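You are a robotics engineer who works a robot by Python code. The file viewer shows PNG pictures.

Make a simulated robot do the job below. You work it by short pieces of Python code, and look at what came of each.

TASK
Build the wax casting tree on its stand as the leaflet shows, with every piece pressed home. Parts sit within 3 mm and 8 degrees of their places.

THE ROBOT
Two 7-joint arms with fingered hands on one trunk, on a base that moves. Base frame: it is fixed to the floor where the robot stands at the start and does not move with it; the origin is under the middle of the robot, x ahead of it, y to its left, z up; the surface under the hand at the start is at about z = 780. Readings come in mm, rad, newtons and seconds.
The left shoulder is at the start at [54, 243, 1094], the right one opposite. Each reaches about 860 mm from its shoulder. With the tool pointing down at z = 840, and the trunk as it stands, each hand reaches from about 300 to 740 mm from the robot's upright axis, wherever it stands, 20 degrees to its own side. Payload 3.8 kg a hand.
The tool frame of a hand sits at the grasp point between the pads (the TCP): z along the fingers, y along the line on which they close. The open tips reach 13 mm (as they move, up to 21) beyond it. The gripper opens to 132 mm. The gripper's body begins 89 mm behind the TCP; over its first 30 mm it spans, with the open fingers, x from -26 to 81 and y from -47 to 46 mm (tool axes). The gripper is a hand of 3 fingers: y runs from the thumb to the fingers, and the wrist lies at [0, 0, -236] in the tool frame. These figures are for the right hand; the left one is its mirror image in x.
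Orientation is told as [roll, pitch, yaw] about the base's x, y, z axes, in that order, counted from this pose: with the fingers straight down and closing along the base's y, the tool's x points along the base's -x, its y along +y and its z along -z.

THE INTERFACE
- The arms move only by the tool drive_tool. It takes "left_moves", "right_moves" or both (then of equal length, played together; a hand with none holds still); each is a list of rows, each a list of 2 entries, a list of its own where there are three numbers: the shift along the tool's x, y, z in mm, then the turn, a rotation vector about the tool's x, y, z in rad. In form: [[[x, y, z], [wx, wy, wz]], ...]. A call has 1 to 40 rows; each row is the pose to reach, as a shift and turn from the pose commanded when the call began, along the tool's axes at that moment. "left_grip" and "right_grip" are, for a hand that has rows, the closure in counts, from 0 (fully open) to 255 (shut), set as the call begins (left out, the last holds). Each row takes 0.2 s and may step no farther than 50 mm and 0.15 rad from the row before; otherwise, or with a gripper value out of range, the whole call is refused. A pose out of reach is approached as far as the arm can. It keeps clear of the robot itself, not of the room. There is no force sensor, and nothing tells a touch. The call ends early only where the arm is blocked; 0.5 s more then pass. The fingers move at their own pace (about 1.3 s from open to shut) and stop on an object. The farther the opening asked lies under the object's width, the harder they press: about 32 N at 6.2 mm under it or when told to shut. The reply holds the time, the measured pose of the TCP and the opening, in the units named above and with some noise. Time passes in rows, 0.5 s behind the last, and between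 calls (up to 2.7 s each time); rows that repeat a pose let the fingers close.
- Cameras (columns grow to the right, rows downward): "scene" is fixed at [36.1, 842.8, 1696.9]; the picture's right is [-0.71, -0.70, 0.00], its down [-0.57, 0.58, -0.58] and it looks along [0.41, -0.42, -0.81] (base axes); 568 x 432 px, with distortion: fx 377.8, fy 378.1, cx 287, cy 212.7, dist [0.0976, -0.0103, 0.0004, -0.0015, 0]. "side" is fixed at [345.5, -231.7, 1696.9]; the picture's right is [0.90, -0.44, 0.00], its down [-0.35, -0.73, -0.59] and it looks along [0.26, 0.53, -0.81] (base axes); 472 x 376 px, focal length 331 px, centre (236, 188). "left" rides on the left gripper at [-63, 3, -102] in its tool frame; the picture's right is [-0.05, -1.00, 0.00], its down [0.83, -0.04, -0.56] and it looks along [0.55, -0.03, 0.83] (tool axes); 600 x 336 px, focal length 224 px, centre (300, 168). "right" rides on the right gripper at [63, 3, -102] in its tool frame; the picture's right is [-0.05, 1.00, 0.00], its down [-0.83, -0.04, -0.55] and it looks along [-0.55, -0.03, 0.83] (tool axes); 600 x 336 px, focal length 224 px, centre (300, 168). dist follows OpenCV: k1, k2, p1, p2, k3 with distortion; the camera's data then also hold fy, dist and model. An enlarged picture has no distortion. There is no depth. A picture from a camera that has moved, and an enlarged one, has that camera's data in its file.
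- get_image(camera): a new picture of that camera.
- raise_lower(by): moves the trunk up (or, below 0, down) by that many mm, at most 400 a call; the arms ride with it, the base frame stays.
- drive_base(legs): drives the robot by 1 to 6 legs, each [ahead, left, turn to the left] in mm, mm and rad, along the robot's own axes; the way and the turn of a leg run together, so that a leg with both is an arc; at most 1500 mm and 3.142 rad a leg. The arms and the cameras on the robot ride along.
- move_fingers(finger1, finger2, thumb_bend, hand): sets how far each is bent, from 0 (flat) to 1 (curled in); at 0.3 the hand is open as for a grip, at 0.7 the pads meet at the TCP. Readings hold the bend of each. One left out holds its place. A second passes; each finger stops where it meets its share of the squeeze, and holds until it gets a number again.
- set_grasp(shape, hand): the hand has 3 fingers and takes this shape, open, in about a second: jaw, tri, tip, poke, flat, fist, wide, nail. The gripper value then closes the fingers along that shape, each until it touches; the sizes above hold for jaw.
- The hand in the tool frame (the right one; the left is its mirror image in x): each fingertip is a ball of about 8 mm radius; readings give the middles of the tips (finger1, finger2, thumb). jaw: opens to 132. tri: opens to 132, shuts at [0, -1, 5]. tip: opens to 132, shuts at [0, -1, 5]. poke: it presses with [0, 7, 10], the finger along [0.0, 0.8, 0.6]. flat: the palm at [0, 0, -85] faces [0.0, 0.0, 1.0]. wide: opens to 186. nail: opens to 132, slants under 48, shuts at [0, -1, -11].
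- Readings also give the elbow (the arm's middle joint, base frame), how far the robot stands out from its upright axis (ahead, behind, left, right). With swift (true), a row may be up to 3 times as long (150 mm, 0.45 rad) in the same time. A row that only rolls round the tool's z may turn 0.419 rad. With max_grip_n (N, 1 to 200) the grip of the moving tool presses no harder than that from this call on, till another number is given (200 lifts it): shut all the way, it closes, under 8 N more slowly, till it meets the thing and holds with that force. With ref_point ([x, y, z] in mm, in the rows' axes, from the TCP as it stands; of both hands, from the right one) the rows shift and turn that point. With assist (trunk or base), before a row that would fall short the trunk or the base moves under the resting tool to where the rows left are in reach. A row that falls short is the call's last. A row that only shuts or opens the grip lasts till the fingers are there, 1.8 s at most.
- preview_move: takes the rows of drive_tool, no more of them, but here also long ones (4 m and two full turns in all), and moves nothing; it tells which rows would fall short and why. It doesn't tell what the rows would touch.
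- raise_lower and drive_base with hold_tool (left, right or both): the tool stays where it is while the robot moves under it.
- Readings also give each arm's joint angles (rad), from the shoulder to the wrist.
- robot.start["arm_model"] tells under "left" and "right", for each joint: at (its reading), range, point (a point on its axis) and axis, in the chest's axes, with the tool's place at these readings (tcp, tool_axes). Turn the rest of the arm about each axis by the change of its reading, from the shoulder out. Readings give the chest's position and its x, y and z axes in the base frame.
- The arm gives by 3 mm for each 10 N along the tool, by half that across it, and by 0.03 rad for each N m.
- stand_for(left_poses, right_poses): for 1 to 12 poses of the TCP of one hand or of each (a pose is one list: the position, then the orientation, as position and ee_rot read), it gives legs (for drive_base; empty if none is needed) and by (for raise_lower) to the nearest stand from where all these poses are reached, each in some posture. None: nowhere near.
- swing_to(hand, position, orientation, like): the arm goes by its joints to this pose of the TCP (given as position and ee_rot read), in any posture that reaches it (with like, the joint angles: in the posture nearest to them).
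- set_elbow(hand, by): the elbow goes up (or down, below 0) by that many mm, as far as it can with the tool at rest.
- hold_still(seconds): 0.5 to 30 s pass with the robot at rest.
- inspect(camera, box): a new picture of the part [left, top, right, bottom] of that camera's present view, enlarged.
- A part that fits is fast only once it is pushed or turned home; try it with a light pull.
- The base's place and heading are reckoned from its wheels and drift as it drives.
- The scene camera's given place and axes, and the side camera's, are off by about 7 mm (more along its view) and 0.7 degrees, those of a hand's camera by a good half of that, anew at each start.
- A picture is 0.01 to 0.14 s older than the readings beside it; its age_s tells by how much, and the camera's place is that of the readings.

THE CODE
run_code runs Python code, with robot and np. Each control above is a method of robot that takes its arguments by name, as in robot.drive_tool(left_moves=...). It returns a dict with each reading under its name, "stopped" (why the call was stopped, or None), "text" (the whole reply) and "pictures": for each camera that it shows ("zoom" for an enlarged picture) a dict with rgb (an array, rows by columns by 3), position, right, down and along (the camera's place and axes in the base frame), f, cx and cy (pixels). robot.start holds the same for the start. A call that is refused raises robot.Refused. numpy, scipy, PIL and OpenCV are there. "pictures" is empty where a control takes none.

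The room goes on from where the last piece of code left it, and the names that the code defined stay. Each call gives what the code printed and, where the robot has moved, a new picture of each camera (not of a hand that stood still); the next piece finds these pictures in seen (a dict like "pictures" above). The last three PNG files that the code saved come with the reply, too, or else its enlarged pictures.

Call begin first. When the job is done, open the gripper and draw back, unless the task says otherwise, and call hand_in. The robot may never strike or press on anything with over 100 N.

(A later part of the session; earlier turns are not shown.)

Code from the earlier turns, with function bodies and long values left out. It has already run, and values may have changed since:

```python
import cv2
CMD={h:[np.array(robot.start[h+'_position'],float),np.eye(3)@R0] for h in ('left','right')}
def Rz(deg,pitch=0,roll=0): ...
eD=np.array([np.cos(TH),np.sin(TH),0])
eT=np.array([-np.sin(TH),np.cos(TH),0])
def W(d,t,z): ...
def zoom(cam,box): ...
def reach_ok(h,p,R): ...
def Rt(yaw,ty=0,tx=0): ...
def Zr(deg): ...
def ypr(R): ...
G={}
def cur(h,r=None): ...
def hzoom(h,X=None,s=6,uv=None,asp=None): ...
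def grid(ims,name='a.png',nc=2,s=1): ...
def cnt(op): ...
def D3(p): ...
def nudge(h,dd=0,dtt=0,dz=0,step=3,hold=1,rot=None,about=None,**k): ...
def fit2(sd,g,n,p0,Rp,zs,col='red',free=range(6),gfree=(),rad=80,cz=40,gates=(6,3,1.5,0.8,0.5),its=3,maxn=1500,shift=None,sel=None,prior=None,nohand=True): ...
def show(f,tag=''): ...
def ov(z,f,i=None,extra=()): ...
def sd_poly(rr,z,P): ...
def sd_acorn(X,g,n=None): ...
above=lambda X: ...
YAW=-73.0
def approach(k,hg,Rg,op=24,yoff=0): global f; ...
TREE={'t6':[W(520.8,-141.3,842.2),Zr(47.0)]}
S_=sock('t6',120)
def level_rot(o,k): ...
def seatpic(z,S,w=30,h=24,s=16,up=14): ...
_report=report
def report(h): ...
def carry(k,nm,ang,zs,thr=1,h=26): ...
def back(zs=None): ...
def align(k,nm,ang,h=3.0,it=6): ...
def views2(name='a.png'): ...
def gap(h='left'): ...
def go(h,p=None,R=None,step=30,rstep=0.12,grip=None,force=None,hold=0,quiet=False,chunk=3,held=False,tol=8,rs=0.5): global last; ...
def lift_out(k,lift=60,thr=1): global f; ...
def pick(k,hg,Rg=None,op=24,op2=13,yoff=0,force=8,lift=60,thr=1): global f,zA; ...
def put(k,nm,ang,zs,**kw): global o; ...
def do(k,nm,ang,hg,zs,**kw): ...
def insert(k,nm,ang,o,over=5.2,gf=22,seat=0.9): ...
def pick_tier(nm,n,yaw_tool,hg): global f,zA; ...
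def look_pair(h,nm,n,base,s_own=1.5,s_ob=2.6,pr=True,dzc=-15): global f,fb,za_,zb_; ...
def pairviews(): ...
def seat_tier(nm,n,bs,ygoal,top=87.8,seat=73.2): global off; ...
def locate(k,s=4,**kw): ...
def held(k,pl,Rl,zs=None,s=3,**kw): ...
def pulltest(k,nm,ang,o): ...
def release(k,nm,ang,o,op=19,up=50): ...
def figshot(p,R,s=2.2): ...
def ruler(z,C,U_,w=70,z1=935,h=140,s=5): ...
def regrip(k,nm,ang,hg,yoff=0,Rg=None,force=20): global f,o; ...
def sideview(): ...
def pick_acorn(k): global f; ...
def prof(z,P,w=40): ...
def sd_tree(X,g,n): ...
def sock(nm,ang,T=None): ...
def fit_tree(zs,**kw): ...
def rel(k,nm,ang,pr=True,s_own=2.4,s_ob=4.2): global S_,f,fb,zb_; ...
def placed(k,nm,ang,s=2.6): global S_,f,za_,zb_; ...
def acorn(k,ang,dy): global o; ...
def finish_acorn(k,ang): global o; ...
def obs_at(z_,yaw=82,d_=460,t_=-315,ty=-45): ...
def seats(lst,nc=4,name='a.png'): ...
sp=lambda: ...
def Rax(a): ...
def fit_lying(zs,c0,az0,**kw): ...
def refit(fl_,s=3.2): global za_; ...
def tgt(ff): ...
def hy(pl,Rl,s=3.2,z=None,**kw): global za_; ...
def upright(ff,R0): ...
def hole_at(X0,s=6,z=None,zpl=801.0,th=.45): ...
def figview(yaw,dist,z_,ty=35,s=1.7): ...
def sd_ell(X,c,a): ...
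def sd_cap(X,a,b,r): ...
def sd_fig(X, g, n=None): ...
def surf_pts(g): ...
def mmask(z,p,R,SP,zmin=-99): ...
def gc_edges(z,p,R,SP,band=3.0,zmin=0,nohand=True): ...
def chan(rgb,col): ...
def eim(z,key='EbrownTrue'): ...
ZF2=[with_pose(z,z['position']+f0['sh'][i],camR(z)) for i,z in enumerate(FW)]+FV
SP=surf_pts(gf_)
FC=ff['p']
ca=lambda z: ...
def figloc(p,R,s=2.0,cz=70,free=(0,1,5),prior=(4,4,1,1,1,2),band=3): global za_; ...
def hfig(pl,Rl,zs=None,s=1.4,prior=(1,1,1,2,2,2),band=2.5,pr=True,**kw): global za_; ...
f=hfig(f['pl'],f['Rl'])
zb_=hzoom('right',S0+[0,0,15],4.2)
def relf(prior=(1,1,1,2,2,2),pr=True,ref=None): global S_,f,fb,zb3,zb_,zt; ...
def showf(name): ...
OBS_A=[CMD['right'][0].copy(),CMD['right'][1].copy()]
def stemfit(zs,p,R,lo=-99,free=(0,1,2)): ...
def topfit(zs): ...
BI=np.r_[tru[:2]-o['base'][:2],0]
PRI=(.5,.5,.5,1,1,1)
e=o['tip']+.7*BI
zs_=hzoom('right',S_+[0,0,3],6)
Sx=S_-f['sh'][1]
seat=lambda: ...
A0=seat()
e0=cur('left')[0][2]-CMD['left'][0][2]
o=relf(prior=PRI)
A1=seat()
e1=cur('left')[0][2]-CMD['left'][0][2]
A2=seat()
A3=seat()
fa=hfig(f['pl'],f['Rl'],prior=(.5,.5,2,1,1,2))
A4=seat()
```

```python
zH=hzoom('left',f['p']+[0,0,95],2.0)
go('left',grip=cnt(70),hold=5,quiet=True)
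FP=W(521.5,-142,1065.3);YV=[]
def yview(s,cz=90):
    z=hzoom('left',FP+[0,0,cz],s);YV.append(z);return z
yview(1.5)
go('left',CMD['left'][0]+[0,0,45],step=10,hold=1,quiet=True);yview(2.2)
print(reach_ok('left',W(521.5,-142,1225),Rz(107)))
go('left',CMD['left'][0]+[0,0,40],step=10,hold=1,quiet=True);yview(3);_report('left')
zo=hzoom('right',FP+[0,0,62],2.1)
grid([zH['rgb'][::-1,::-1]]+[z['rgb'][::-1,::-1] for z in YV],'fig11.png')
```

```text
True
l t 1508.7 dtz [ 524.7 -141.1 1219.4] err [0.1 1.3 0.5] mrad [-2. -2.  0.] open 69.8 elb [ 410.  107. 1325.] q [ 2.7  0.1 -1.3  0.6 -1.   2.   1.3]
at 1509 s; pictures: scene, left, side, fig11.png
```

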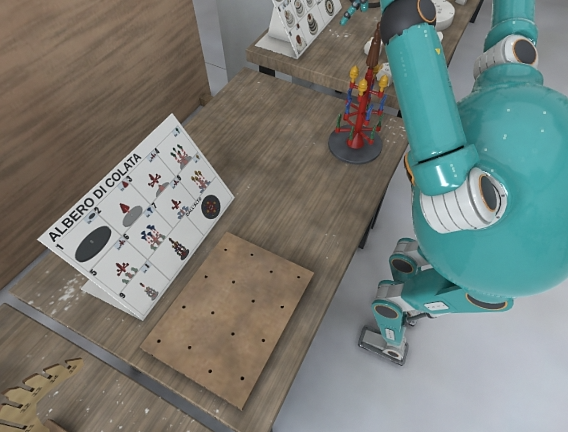

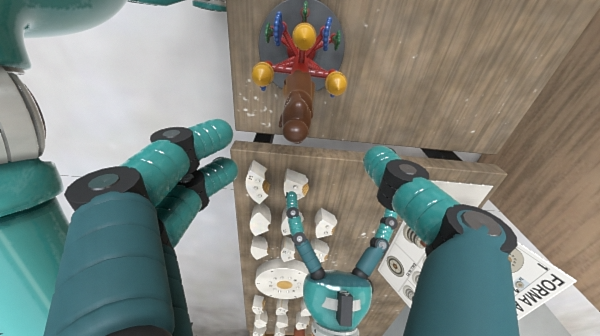

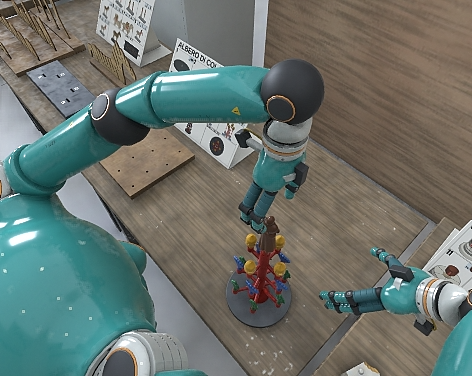

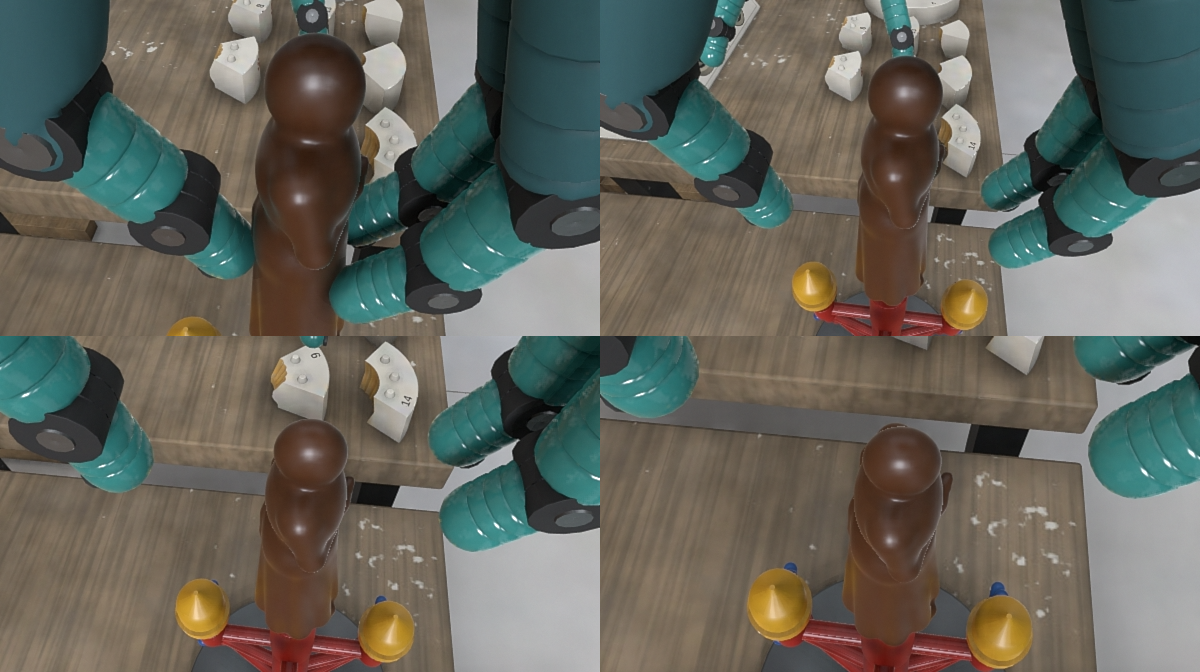

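```python
def yfit(zs,y0=2,p0=None):
    p0=FP if p0 is None else p0
    for z in zs: gc_edges(z,p0,Zr(YAW+y0),SP,band=3,zmin=8)
    ff=fit2(sd_fig,G['fig'],0,p0,Zr(YAW+y0),zs,col='brown',rad=72,cz=58,free=range(6),gates=(3,1.5,1,.7,.7),its=4,prior=[2,2,2,.7,.7,15],maxn=700,shift=[0]+[1.2]*(len(zs)-1));show(ff);return ff
for z in YV: yfit([z])
fy=yfit(YV+[zo]);fy0=yfit(YV+[zo],-3)
ftr=fit_tree(YV[1:],free=[0,1,2,5],prior=[2,2,2,1,1,3],shift=[0,1]);show(ftr)
grid([ov(z,fy,i)[::-1,::-1] for i,z in enumerate(YV+[zo])],'fig12.png')
```

```text
dtz [ 522.29 -142.76 1066.69] {'yaw': -76.38, 'tilt_dt': array([0.14, 0.68])}  rms 0.22 [425] [544] sh [] sd [0.06 0.16 0.2  0.17 0.08 0.61]
   dtz [ 520.34 -142.45 1066.2 ] {'yaw': -71.89, 'tilt_dt': array([0.32, 0.07])}  rms 0.25 [422] [500] sh [] sd [0.06 0.15 0.35 0.13 0.06 0.51]
   dtz [ 522.32 -141.92 1064.2 ] {'yaw': -70.29, 'tilt_dt': array([ 0.15, -0.52])}  rms 0.24 [420] [522] sh [] sd [0.06 0.15 0.44 0.12 0.06 0.39]
   dtz [ 522.34 -142.42 1065.76] {'yaw': -70.78, 'tilt_dt': array([ 0.2 , -0.23])}  rms 0.25 [424 420 411 404] [546 501 522 498] sh [[1.8, -0.0, 0.2], [0.1, -0.5, 0.7], [-0.4, 0.5, 1.5]] sd [0.05 0.11 0.14 0.07 0.04 0.28]
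   dtz [ 522.33 -142.4  1065.79] {'yaw': -70.85, 'tilt_dt': array([ 0.2 , -0.21])}  rms 0.25 [459 421 410 405] [544 501 522 498] sh [[1.8, -0.0, 0.2], [0.1, -0.5, 0.6], [-0.5, 0.6, 1.6]] sd [0.04 0.11 0.13 0.07 0.04 0.27]
   dtz [ 520.3  -141.46  992.66] {'yaw': 15.95, 'tilt_dt': array([0., 0.])}  rms 0.12 [179 187] [286 568] sh [[-2.0, -0.1, 0.3]] sd [0.12 0.15 0.67 0.05]
at 1509 s; pictures: fig12.png
```

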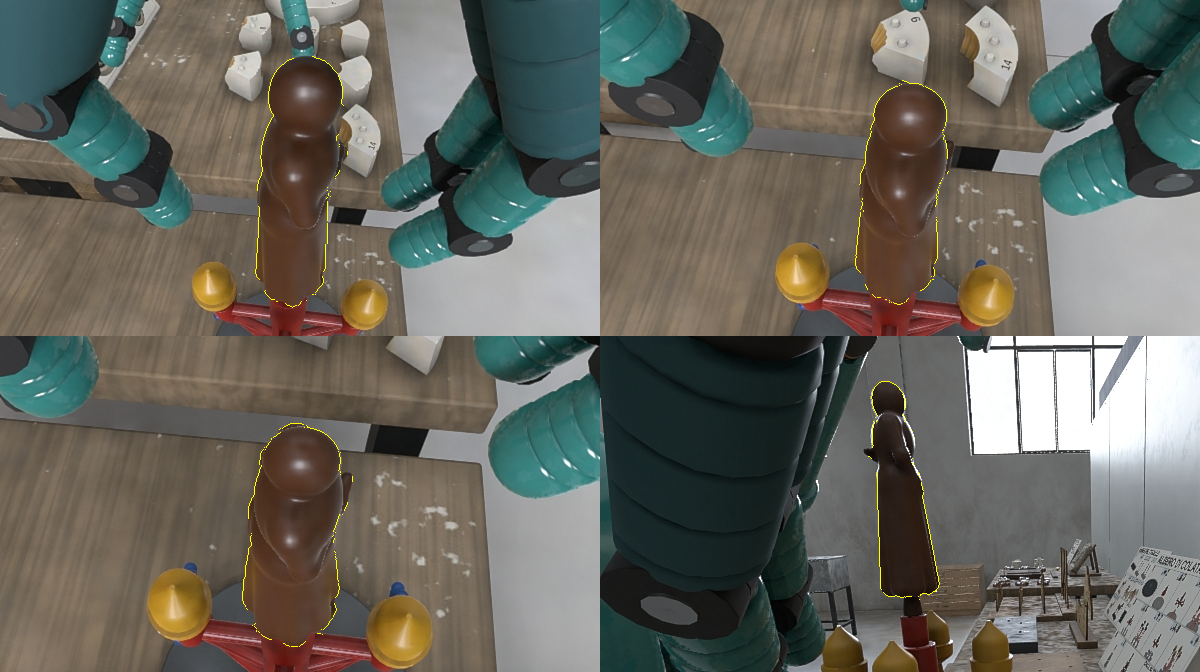

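```python
go('left',W(521,-40,1215),Rt(107,10),step=15,grip=cnt(110),quiet=True)
OV=[]
def treeview(yaw,dist,z_,ty,s=1.7):
    az=np.radians(yaw-17);p_=FP+dist*(np.cos(az)*eD+np.sin(az)*eT);p_[2]=z_;R_=Rt(yaw,ty)
    ok=reach_ok('left',p_,R_);print(yaw,ok)
    if not ok: return
    go('left',p_,R_,step=15,hold=2,quiet=True);_report('left');OV.append(hzoom('left',FP+[0,0,72],s))
treeview(122,95,1160,30)
treeview(148,100,1160,25)
treeview(107,105,1175,20)
treeview(65,105,1190,12)
grid([z['rgb'][::-1,::-1] for z in OV],'fig13.png')
```

```text
122 True
l t 1513.7 dtz [ 495.4  -50.2 1161.2] err [-1.5  0.   1.2] mrad [-4.  2. -1.] open 108.5 elb [ 473.  359. 1315.] q [ 2.4  0.9 -1.2  1.9 -1.1  1.2  2. ]
148 True
l t 1515.6 dtz [ 457.6  -66.5 1161.4] err [1.7 0.  1.4] mrad [-7. -4.  1.] open 108.5 elb [ 438.  308. 1372.] q [ 2.7  0.7 -1.3  1.9 -1.1  1.3  2.6]
107 True
l t 1518.8 dtz [ 522.2  -35.8 1176.5] err [0.7 1.2 1.5] mrad [-2. -2. -3.] open 108.5 elb [ 485.  327. 1303.] q [ 2.4  0.8 -1.2  1.6 -1.   1.5  1.5]
65 True
l t 1521.6 dtz [ 591.4  -60.7 1190.7] err [-0.3  3.3  0.7] mrad [-4. -0.  2.] open 108.5 elb [ 487.  206. 1291.] q [ 2.5  0.4 -1.1  0.9 -1.1  1.9  0.5]
at 1522 s; pictures: scene, left, side, fig13.png
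```

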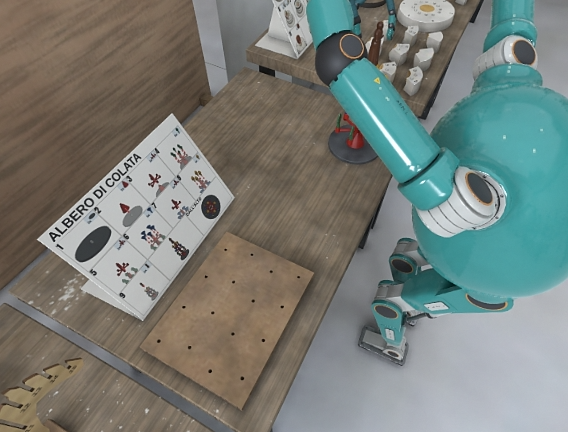

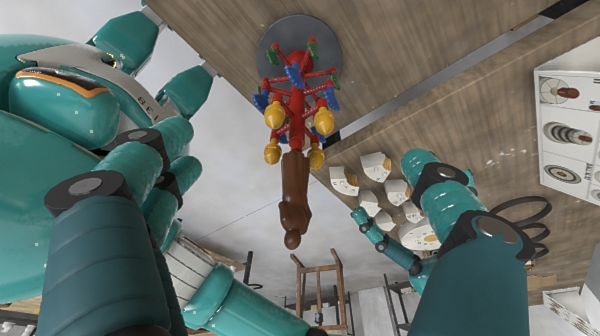

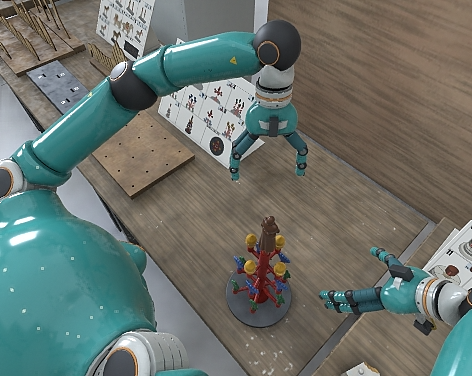

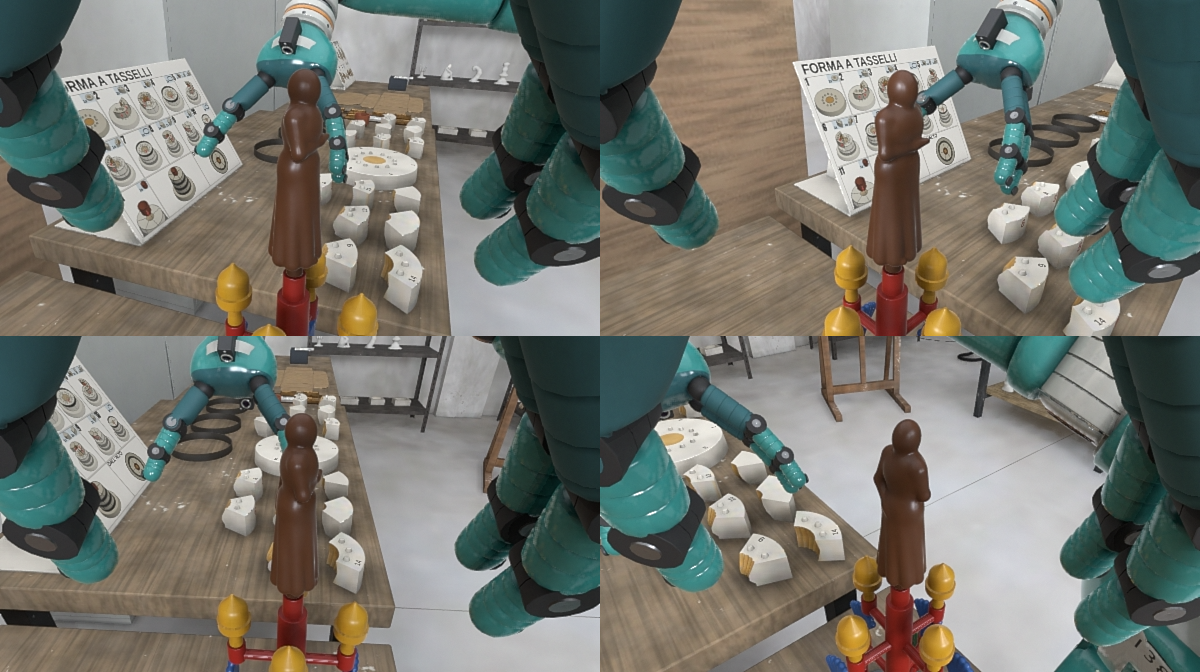

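```python
for z in OV: yfit([z])
fy=yfit(OV);fy=yfit(OV+YV[1:]+[zo])
print('on board:')
for z in ZF2[0:6:2]: 
    ff=fit2(sd_fig,G['fig'],0,FC,Zr(YAW+2),[z],col='brown',rad=72,cz=58,free=range(6),gates=(3,1.5,1,.7,.7),its=4,prior=[2,2,2,.7,.7,15],maxn=700);show(ff)
print({k:(D3(v[0]).round(1),ypr(v[1])) for k,v in TREE.items()})
```

```text
dtz [ 522.16 -141.06 1066.06] {'yaw': -64.37, 'tilt_dt': array([-0.61,  0.28])}  rms 0.27 [298] [371] sh [] sd [0.24 0.37 0.19 0.42 0.29 1.28]
   dtz [ 523.25 -141.3  1065.76] {'yaw': -69.82, 'tilt_dt': array([-0.17,  0.06])}  rms 0.23 [386] [450] sh [] sd [0.35 0.22 0.18 0.21 0.33 0.59]
   dtz [ 523.12 -141.14 1065.94] {'yaw': -70.6, 'tilt_dt': array([0.02, 0.39])}  rms 0.22 [273] [389] sh [] sd [0.16 0.46 0.26 0.39 0.13 1.08]
   dtz [ 520.23 -141.29 1065.71] {'yaw': -71.51, 'tilt_dt': array([0.49, 0.47])}  rms 0.19 [340] [378] sh [] sd [0.18 0.4  0.32 0.27 0.13 0.55]
   dtz [ 521.83 -141.21 1065.94] {'yaw': -70.28, 'tilt_dt': array([-0.07, -0.14])}  rms 0.23 [284 384 271 337] [371 454 388 378] sh [[-1.4, -0.0, 0.2], [-1.4, -0.1, 0.3], [1.5, 0.0, 0.9]] sd [0.15 0.23 0.15 0.05 0.04 0.31]
   dtz [ 521.8  -141.52 1065.78] {'yaw': -70.6, 'tilt_dt': array([ 0.08, -0.21])}  rms 0.25 [287 386 270 336 429 416 416] [371 461 387 380 502 522 498] sh [[-1.4, -0.2, 0.2], [-1.3, -0.4, 0.1], [1.6, -0.4, 0.7], [1.1, 0.9, 0.3]] sd [0.14 0.21 0.15 0.04 0.03 0.21]
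on board:
   dtz [667.73 418.31 802.7 ] {'yaw': -73.13, 'tilt_dt': array([-0.09, -0.12])}  rms 0.22 [505] [543] sh [] sd [0.21 0.07 0.07 0.12 0.36 0.96]
   dtz [667.81 418.63 802.75] {'yaw': -70.94, 'tilt_dt': array([-0.23,  0.12])}  rms 0.25 [472] [541] sh [] sd [0.24 0.09 0.07 0.12 0.32 0.49]
   dtz [667.9  418.6  802.56] {'yaw': -68.67, 'tilt_dt': array([-0.12,  0.13])}  rms 0.22 [472] [538] sh [] sd [0.12 0.19 0.07 0.32 0.21 0.96]
{'t6': (array([ 521.3, -141.8,  842.3]), {'yaw': 47.0, 'tilt_dt': array([0., 0.])}), 't5': (array([ 521.4, -142. ,  916.5]), {'yaw': 71.5, 'tilt_dt': array([0., 0.])}), 't4': (array([ 521.6, -141.5,  991. ]), {'yaw': 16.0, 'tilt_dt': array([0., 0.])})}
at 1522 s; pictures: none, as the robot has not moved
```

```python
go('left',W(540,40,1190),Rz(107),step=20,grip=0,quiet=True)
go('left',W(520,130,1080),Rt(107,30),step=20,hold=2,quiet=True);_report('left')
def seatv(h,lst,w=22,hh=18,s=13):
    ims=[]
    for nm,a_ in lst:
        S0=sock(nm,a_);im=seatpic(hzoom(h,S0+[0,0,3],6),S0,w=w,h=hh,s=s,up=10).copy();cv2.putText(im,f'{nm} {a_} {h[0]}',(3,14),0,.5,(255,255,0),1);ims.append(im)
    return ims
L4=[('t4',a) for a in (0,90,180,270,None)]
ims=seatv('right',L4)+seatv('left',L4)
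zR1=hzoom('right',W(521.6,-141.5,1030),2.6);zL1=hzoom('left',W(521.6,-141.5,1030),2.6)
go('right',OBS_A[0],OBS_A[1],step=15,chunk=1,hold=2,quiet=True);_report('right')
ims+=seatv('right',L4);zR2=hzoom('right',W(521.6,-141.5,1030),2.6)
grid(ims,'fin1.png',nc=5)
```

```text
l t 1527.5 dtz [ 520.2  128.6 1079.8] err [ 0.2 -1.4 -0.2] mrad [-2. -3. -3.] open 132.2 elb [ 403.  518. 1238.] q [ 2.1  1.4 -1.2  2.2 -1.   1.2  1.3]
r t 1534.8 dtz [ 460.7 -314.7 1075. ] err [0.7 0.3 0. ] mrad [ 6.  1. -1.] open 131.7 elb [ 119. -490. 1134.] q [ 2.5  2.5 -1.8  2.1  2.3 -1.5 -2.4]
at 1535 s; pictures: scene, right, left, side, fin1.png
```

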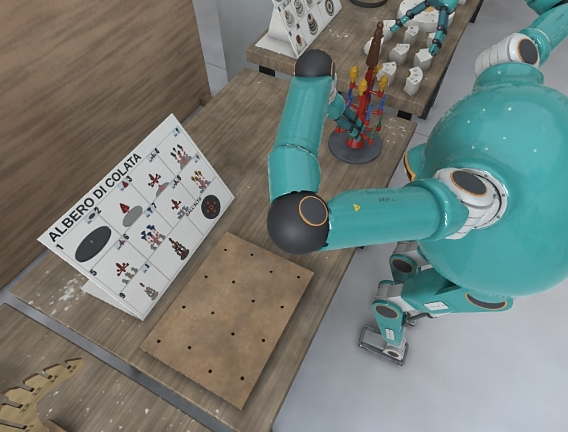

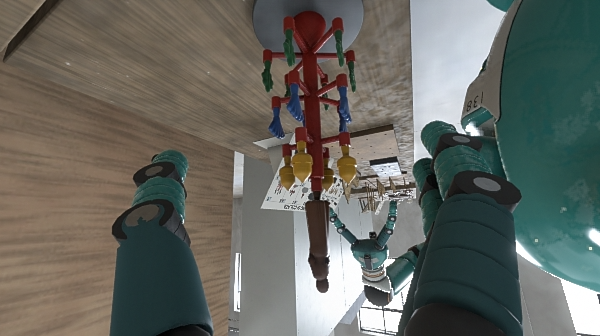

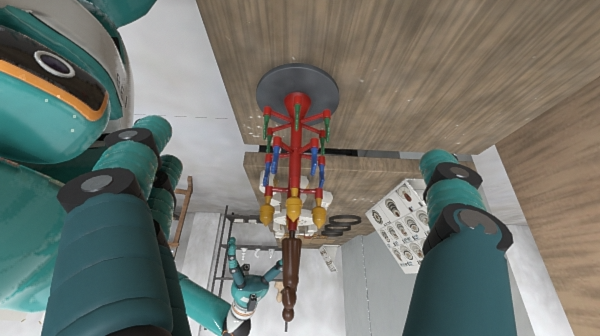

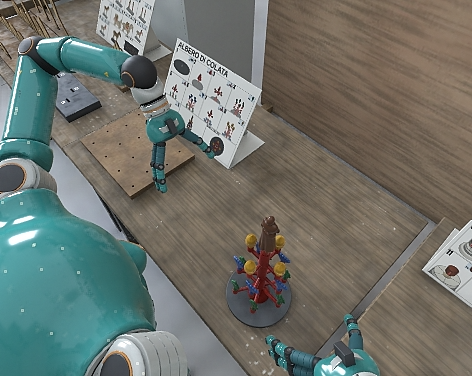

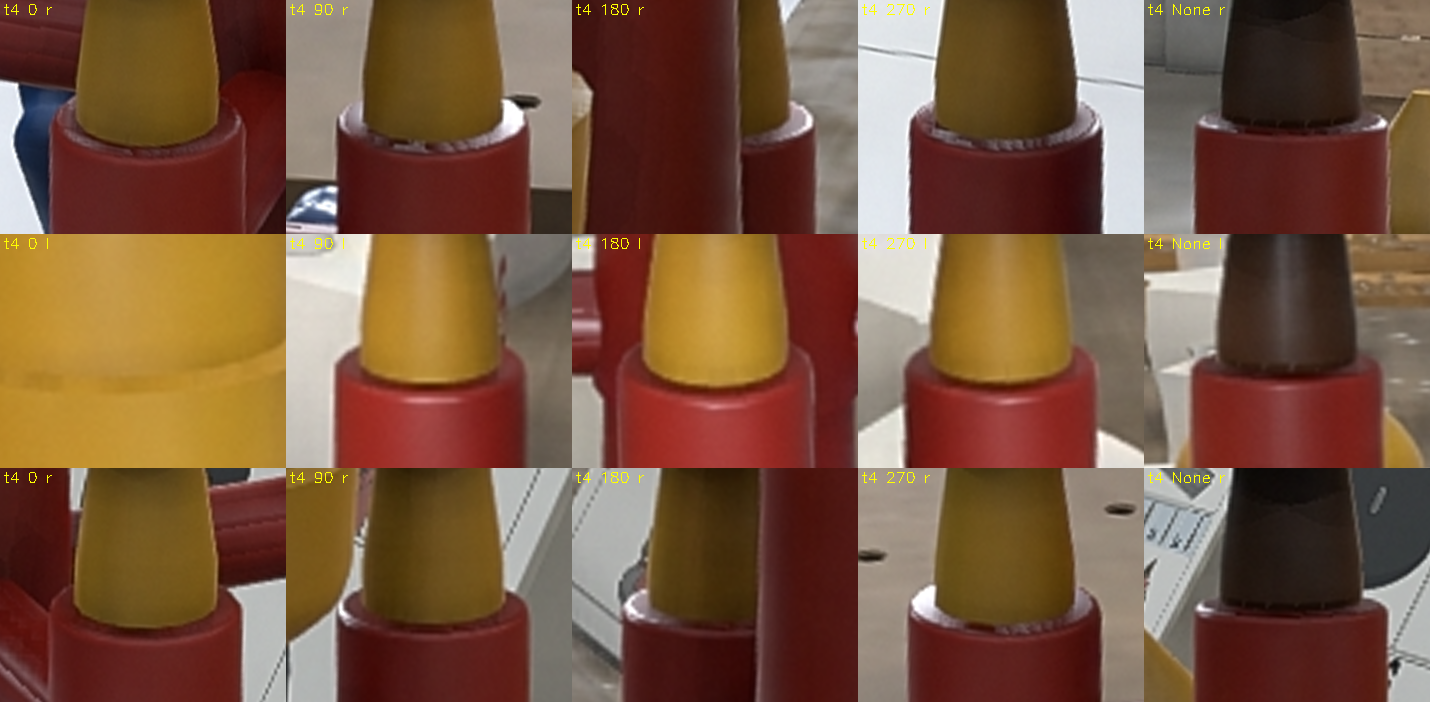

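```python
p_,R_=W(560,70,930),Rt(95,35);assert reach_ok('left',p_,R_)
go('left',p_,R_,step=20,hold=2,quiet=True);_report('left')
obs_at(985,82,470,-315,-42)
L5=[('t5',72*i) for i in range(5)];L6=[('t6',60*i) for i in range(6)]
blank=[np.zeros((198,242,3),np.uint8)]
ims=seatv('right',L5,s=11)+blank+seatv('left',L5,s=11)+blank+seatv('right',L6,s=11)+seatv('left',L6,s=11)
grid(ims,'fin2.png',nc=6)
zs=[hzoom('left',W(521.6,-141.5,z_),2.6) for z_ in (1100,960,840)]+[hzoom('right',W(521.6,-141.5,z_),2.6) for z_ in (1100,960,840)]
grid([z['rgb'][::-1,::-1][:,100:500] for z in zs],'fin3.png',nc=3)
```

```text
l t 1538.0 dtz [557.7  68.7 928.6] err [-2.3 -1.3 -1.4] mrad [ 1.  1. -1.] open 132.2 elb [ 470.  477. 1158.] q [ 1.8  1.1 -1.3  2.  -1.2  0.9  0.9]
camera [ 418. -423. 1020.]
at 1541 s; pictures: scene, right, left, side, fin2.png, fin3.png
```

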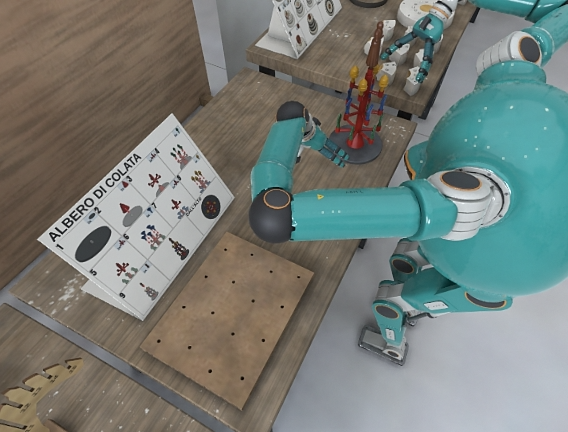

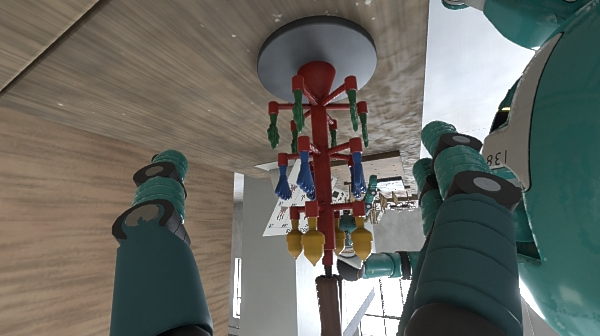

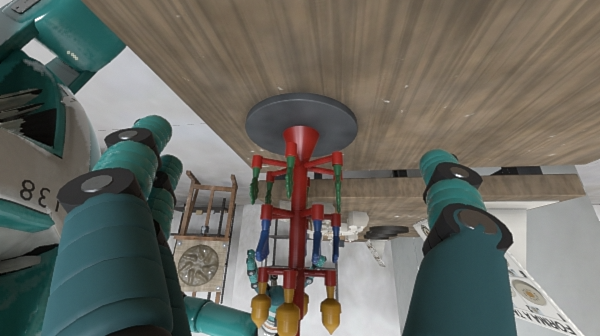

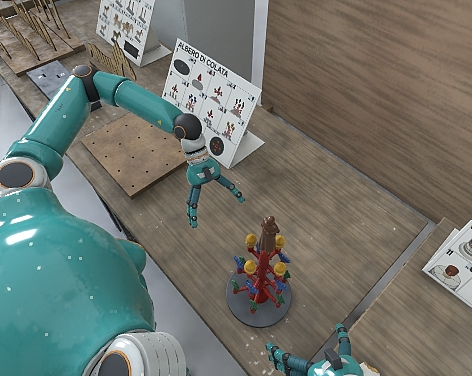

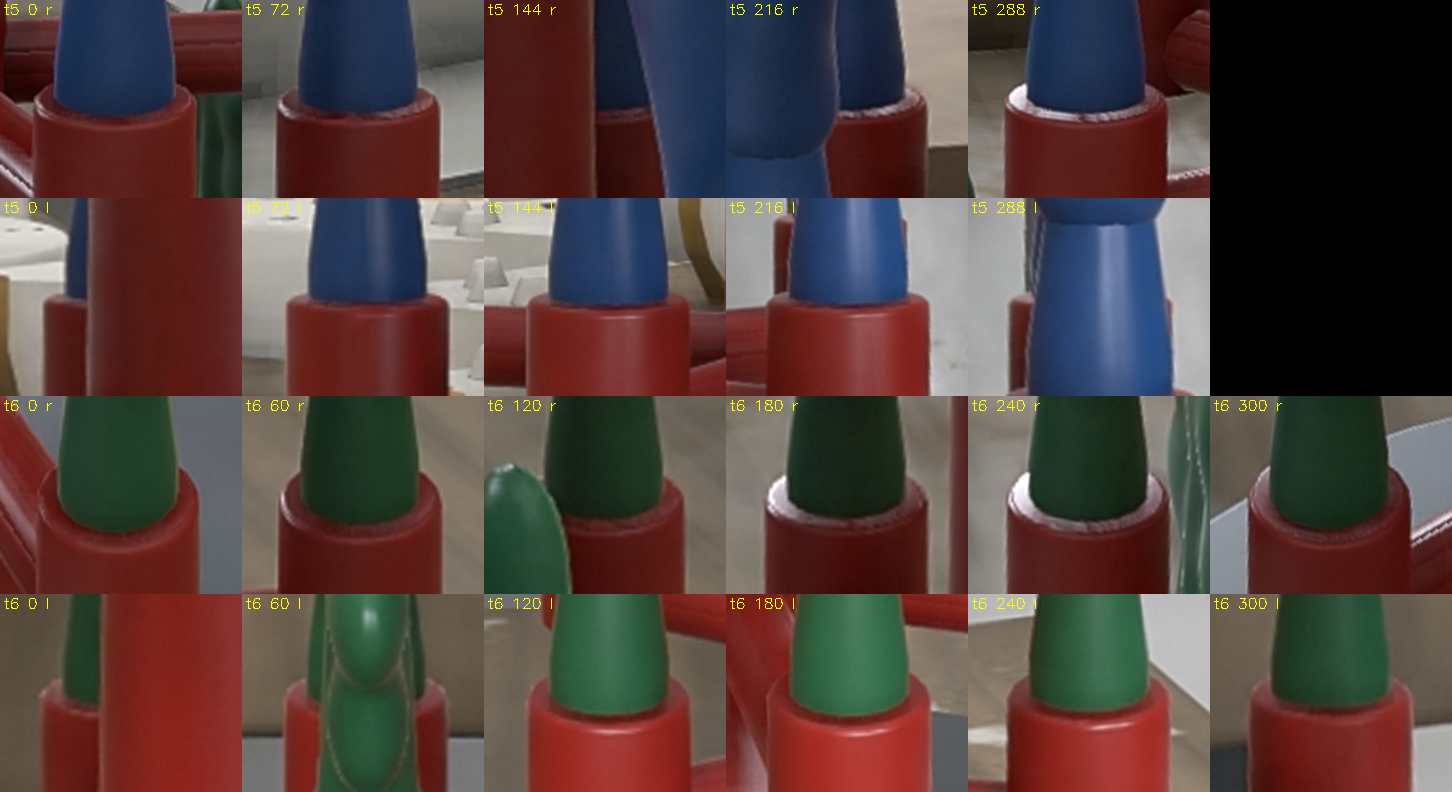

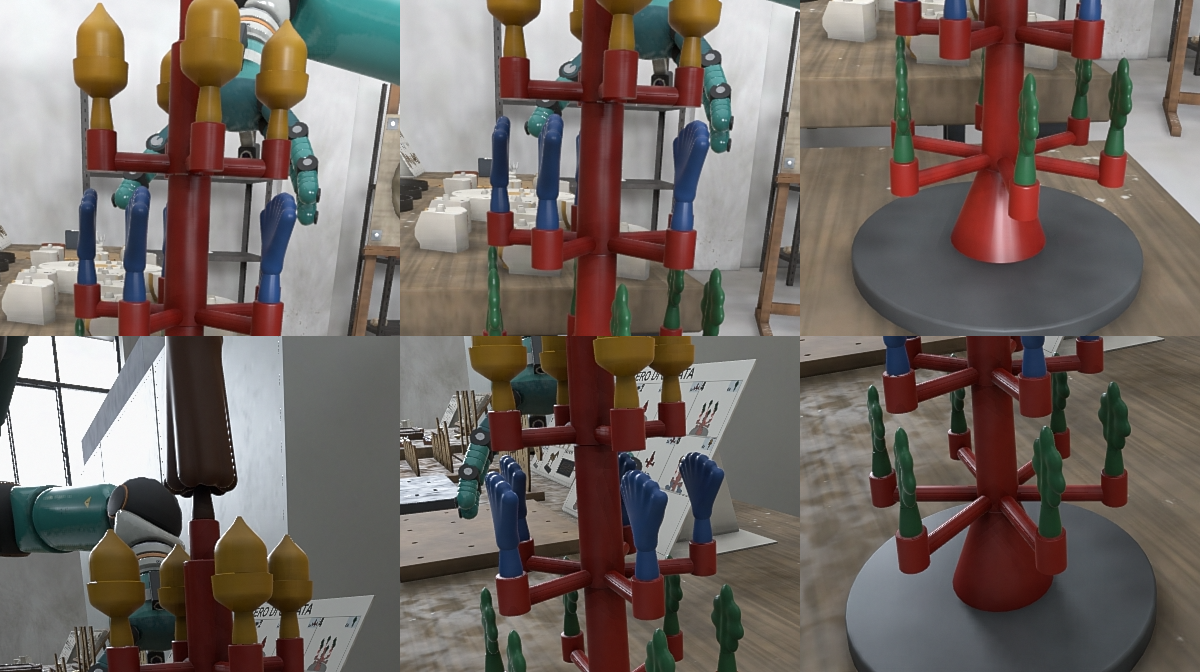

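```python
go('left',W(530,200,1000),Rt(107,25),step=20,quiet=True)
go('left',W(500,320,1060),Rt(107,35),step=20,hold=1,quiet=True);_report('left')
for p_,R_ in ((W(470,-330,1080),Rt(82,-42)),(W(520,-450,1110),Rt(90,-35))):
    ok=reach_ok('right',p_,R_);print(ok)
    if ok: go('right',p_,R_,step=15,chunk=1,hold=1,quiet=True)
_report('right')
last=robot.hold_still(seconds=3)
C_=W(521.6,-141.5,985)
zl=hzoom('left',C_,1.35);zr=hzoom('right',C_,1.25)
zs_=zoom('side',[200,200,340,335]);zc=zoom('scene',[290,10,430,175])
grid([zl['rgb'][::-1,::-1],zr['rgb'][::-1,::-1],zs_['rgb'],zc['rgb']],'fin4.png')
```

```text
l t 1546.8 dtz [ 501.6  320.5 1059.4] err [ 1.6  0.5 -0.6] mrad [ 3.  0. -1.] open 132.2 elb [ 233.  594. 1231.] q [ 1.9  2.  -1.3  2.1 -0.7  1.3  0.5]
True
True
r t 1557.8 dtz [ 519.4 -450.4 1109.5] err [-0.6 -0.4 -0.5] mrad [-4. -1.  0.] open 131.7 elb [ 213. -502. 1202.] q [ 2.5  2.1 -1.8  1.4  2.3 -1.8 -2.9]
at 1561 s; pictures: scene, right, left, side, fin4.png
```

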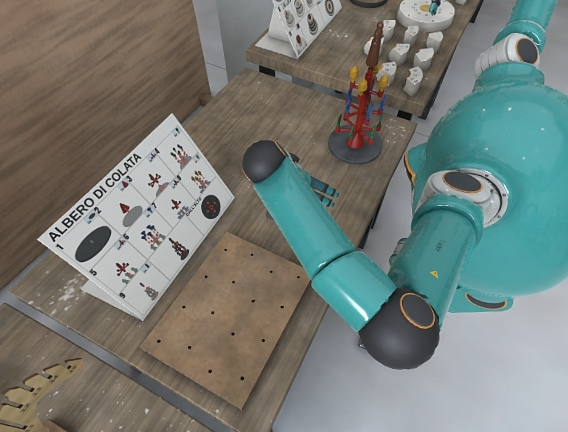

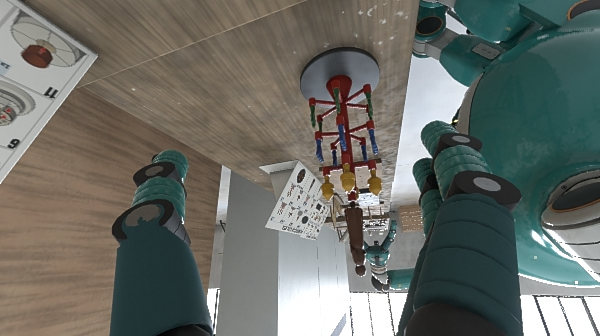

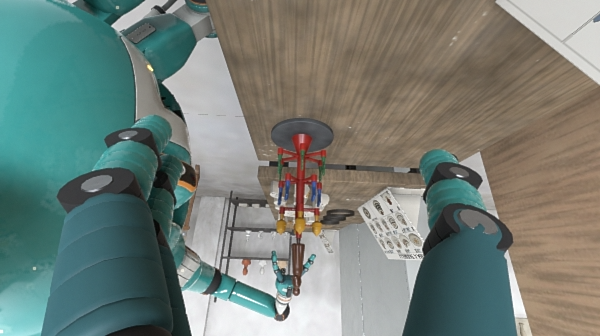

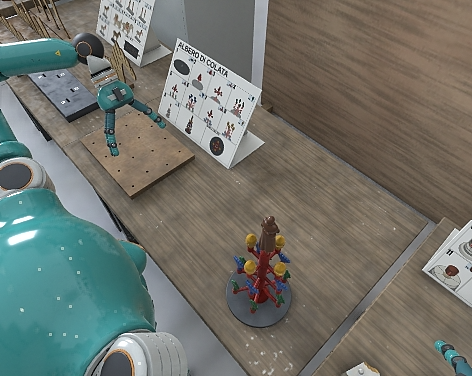

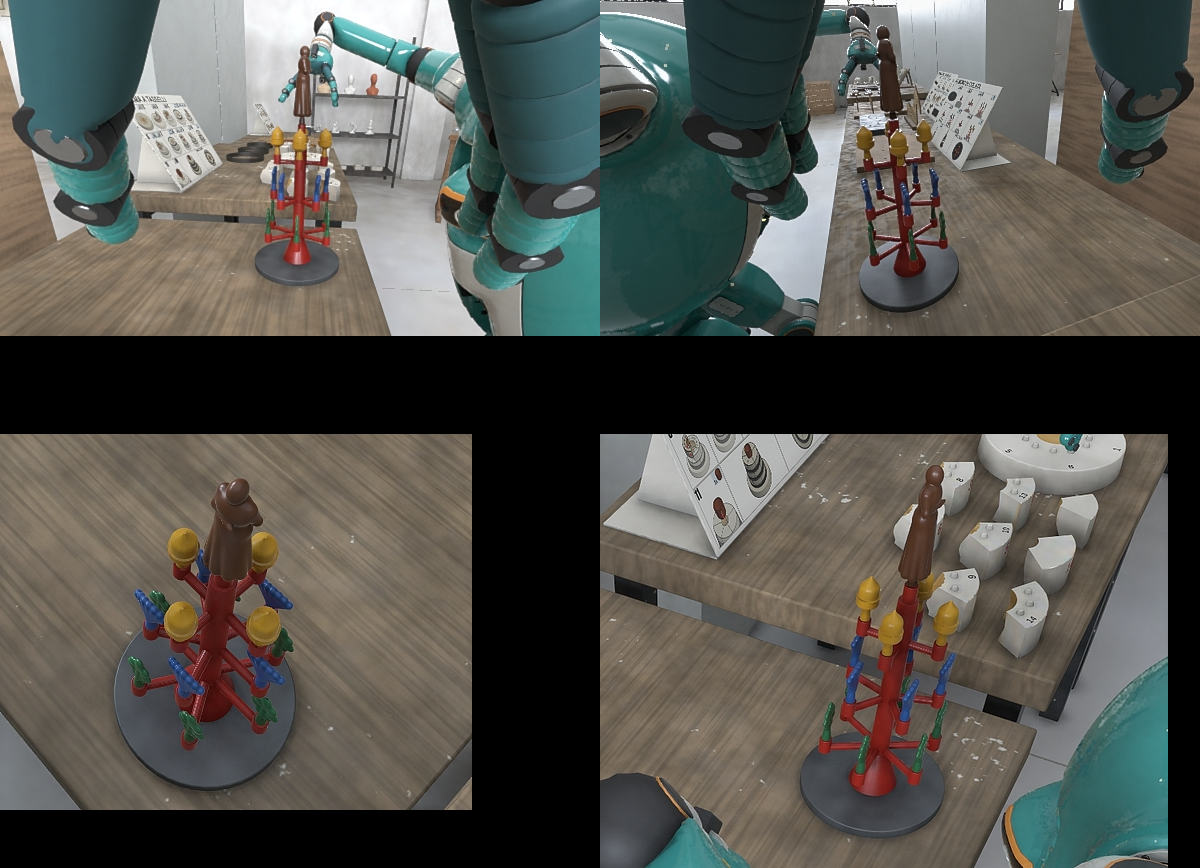

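```python
st=robot.start['pictures']
grid([st['scene']['rgb'],seen['scene']['rgb'],st['side']['rgb'],seen['side']['rgb']],'fin5.png')
```

```text
at 1561 s; pictures: fin5.png
```

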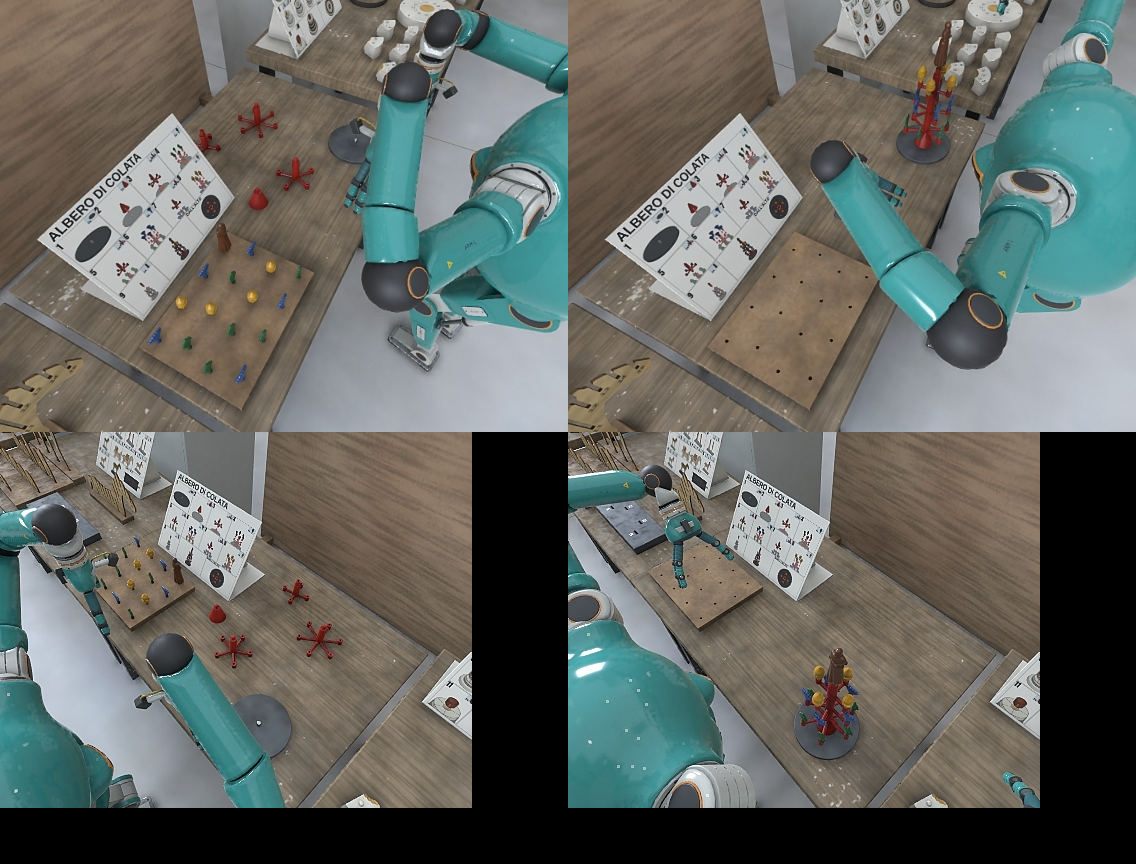

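Request:
hand_in()

```text
Handed in.
```

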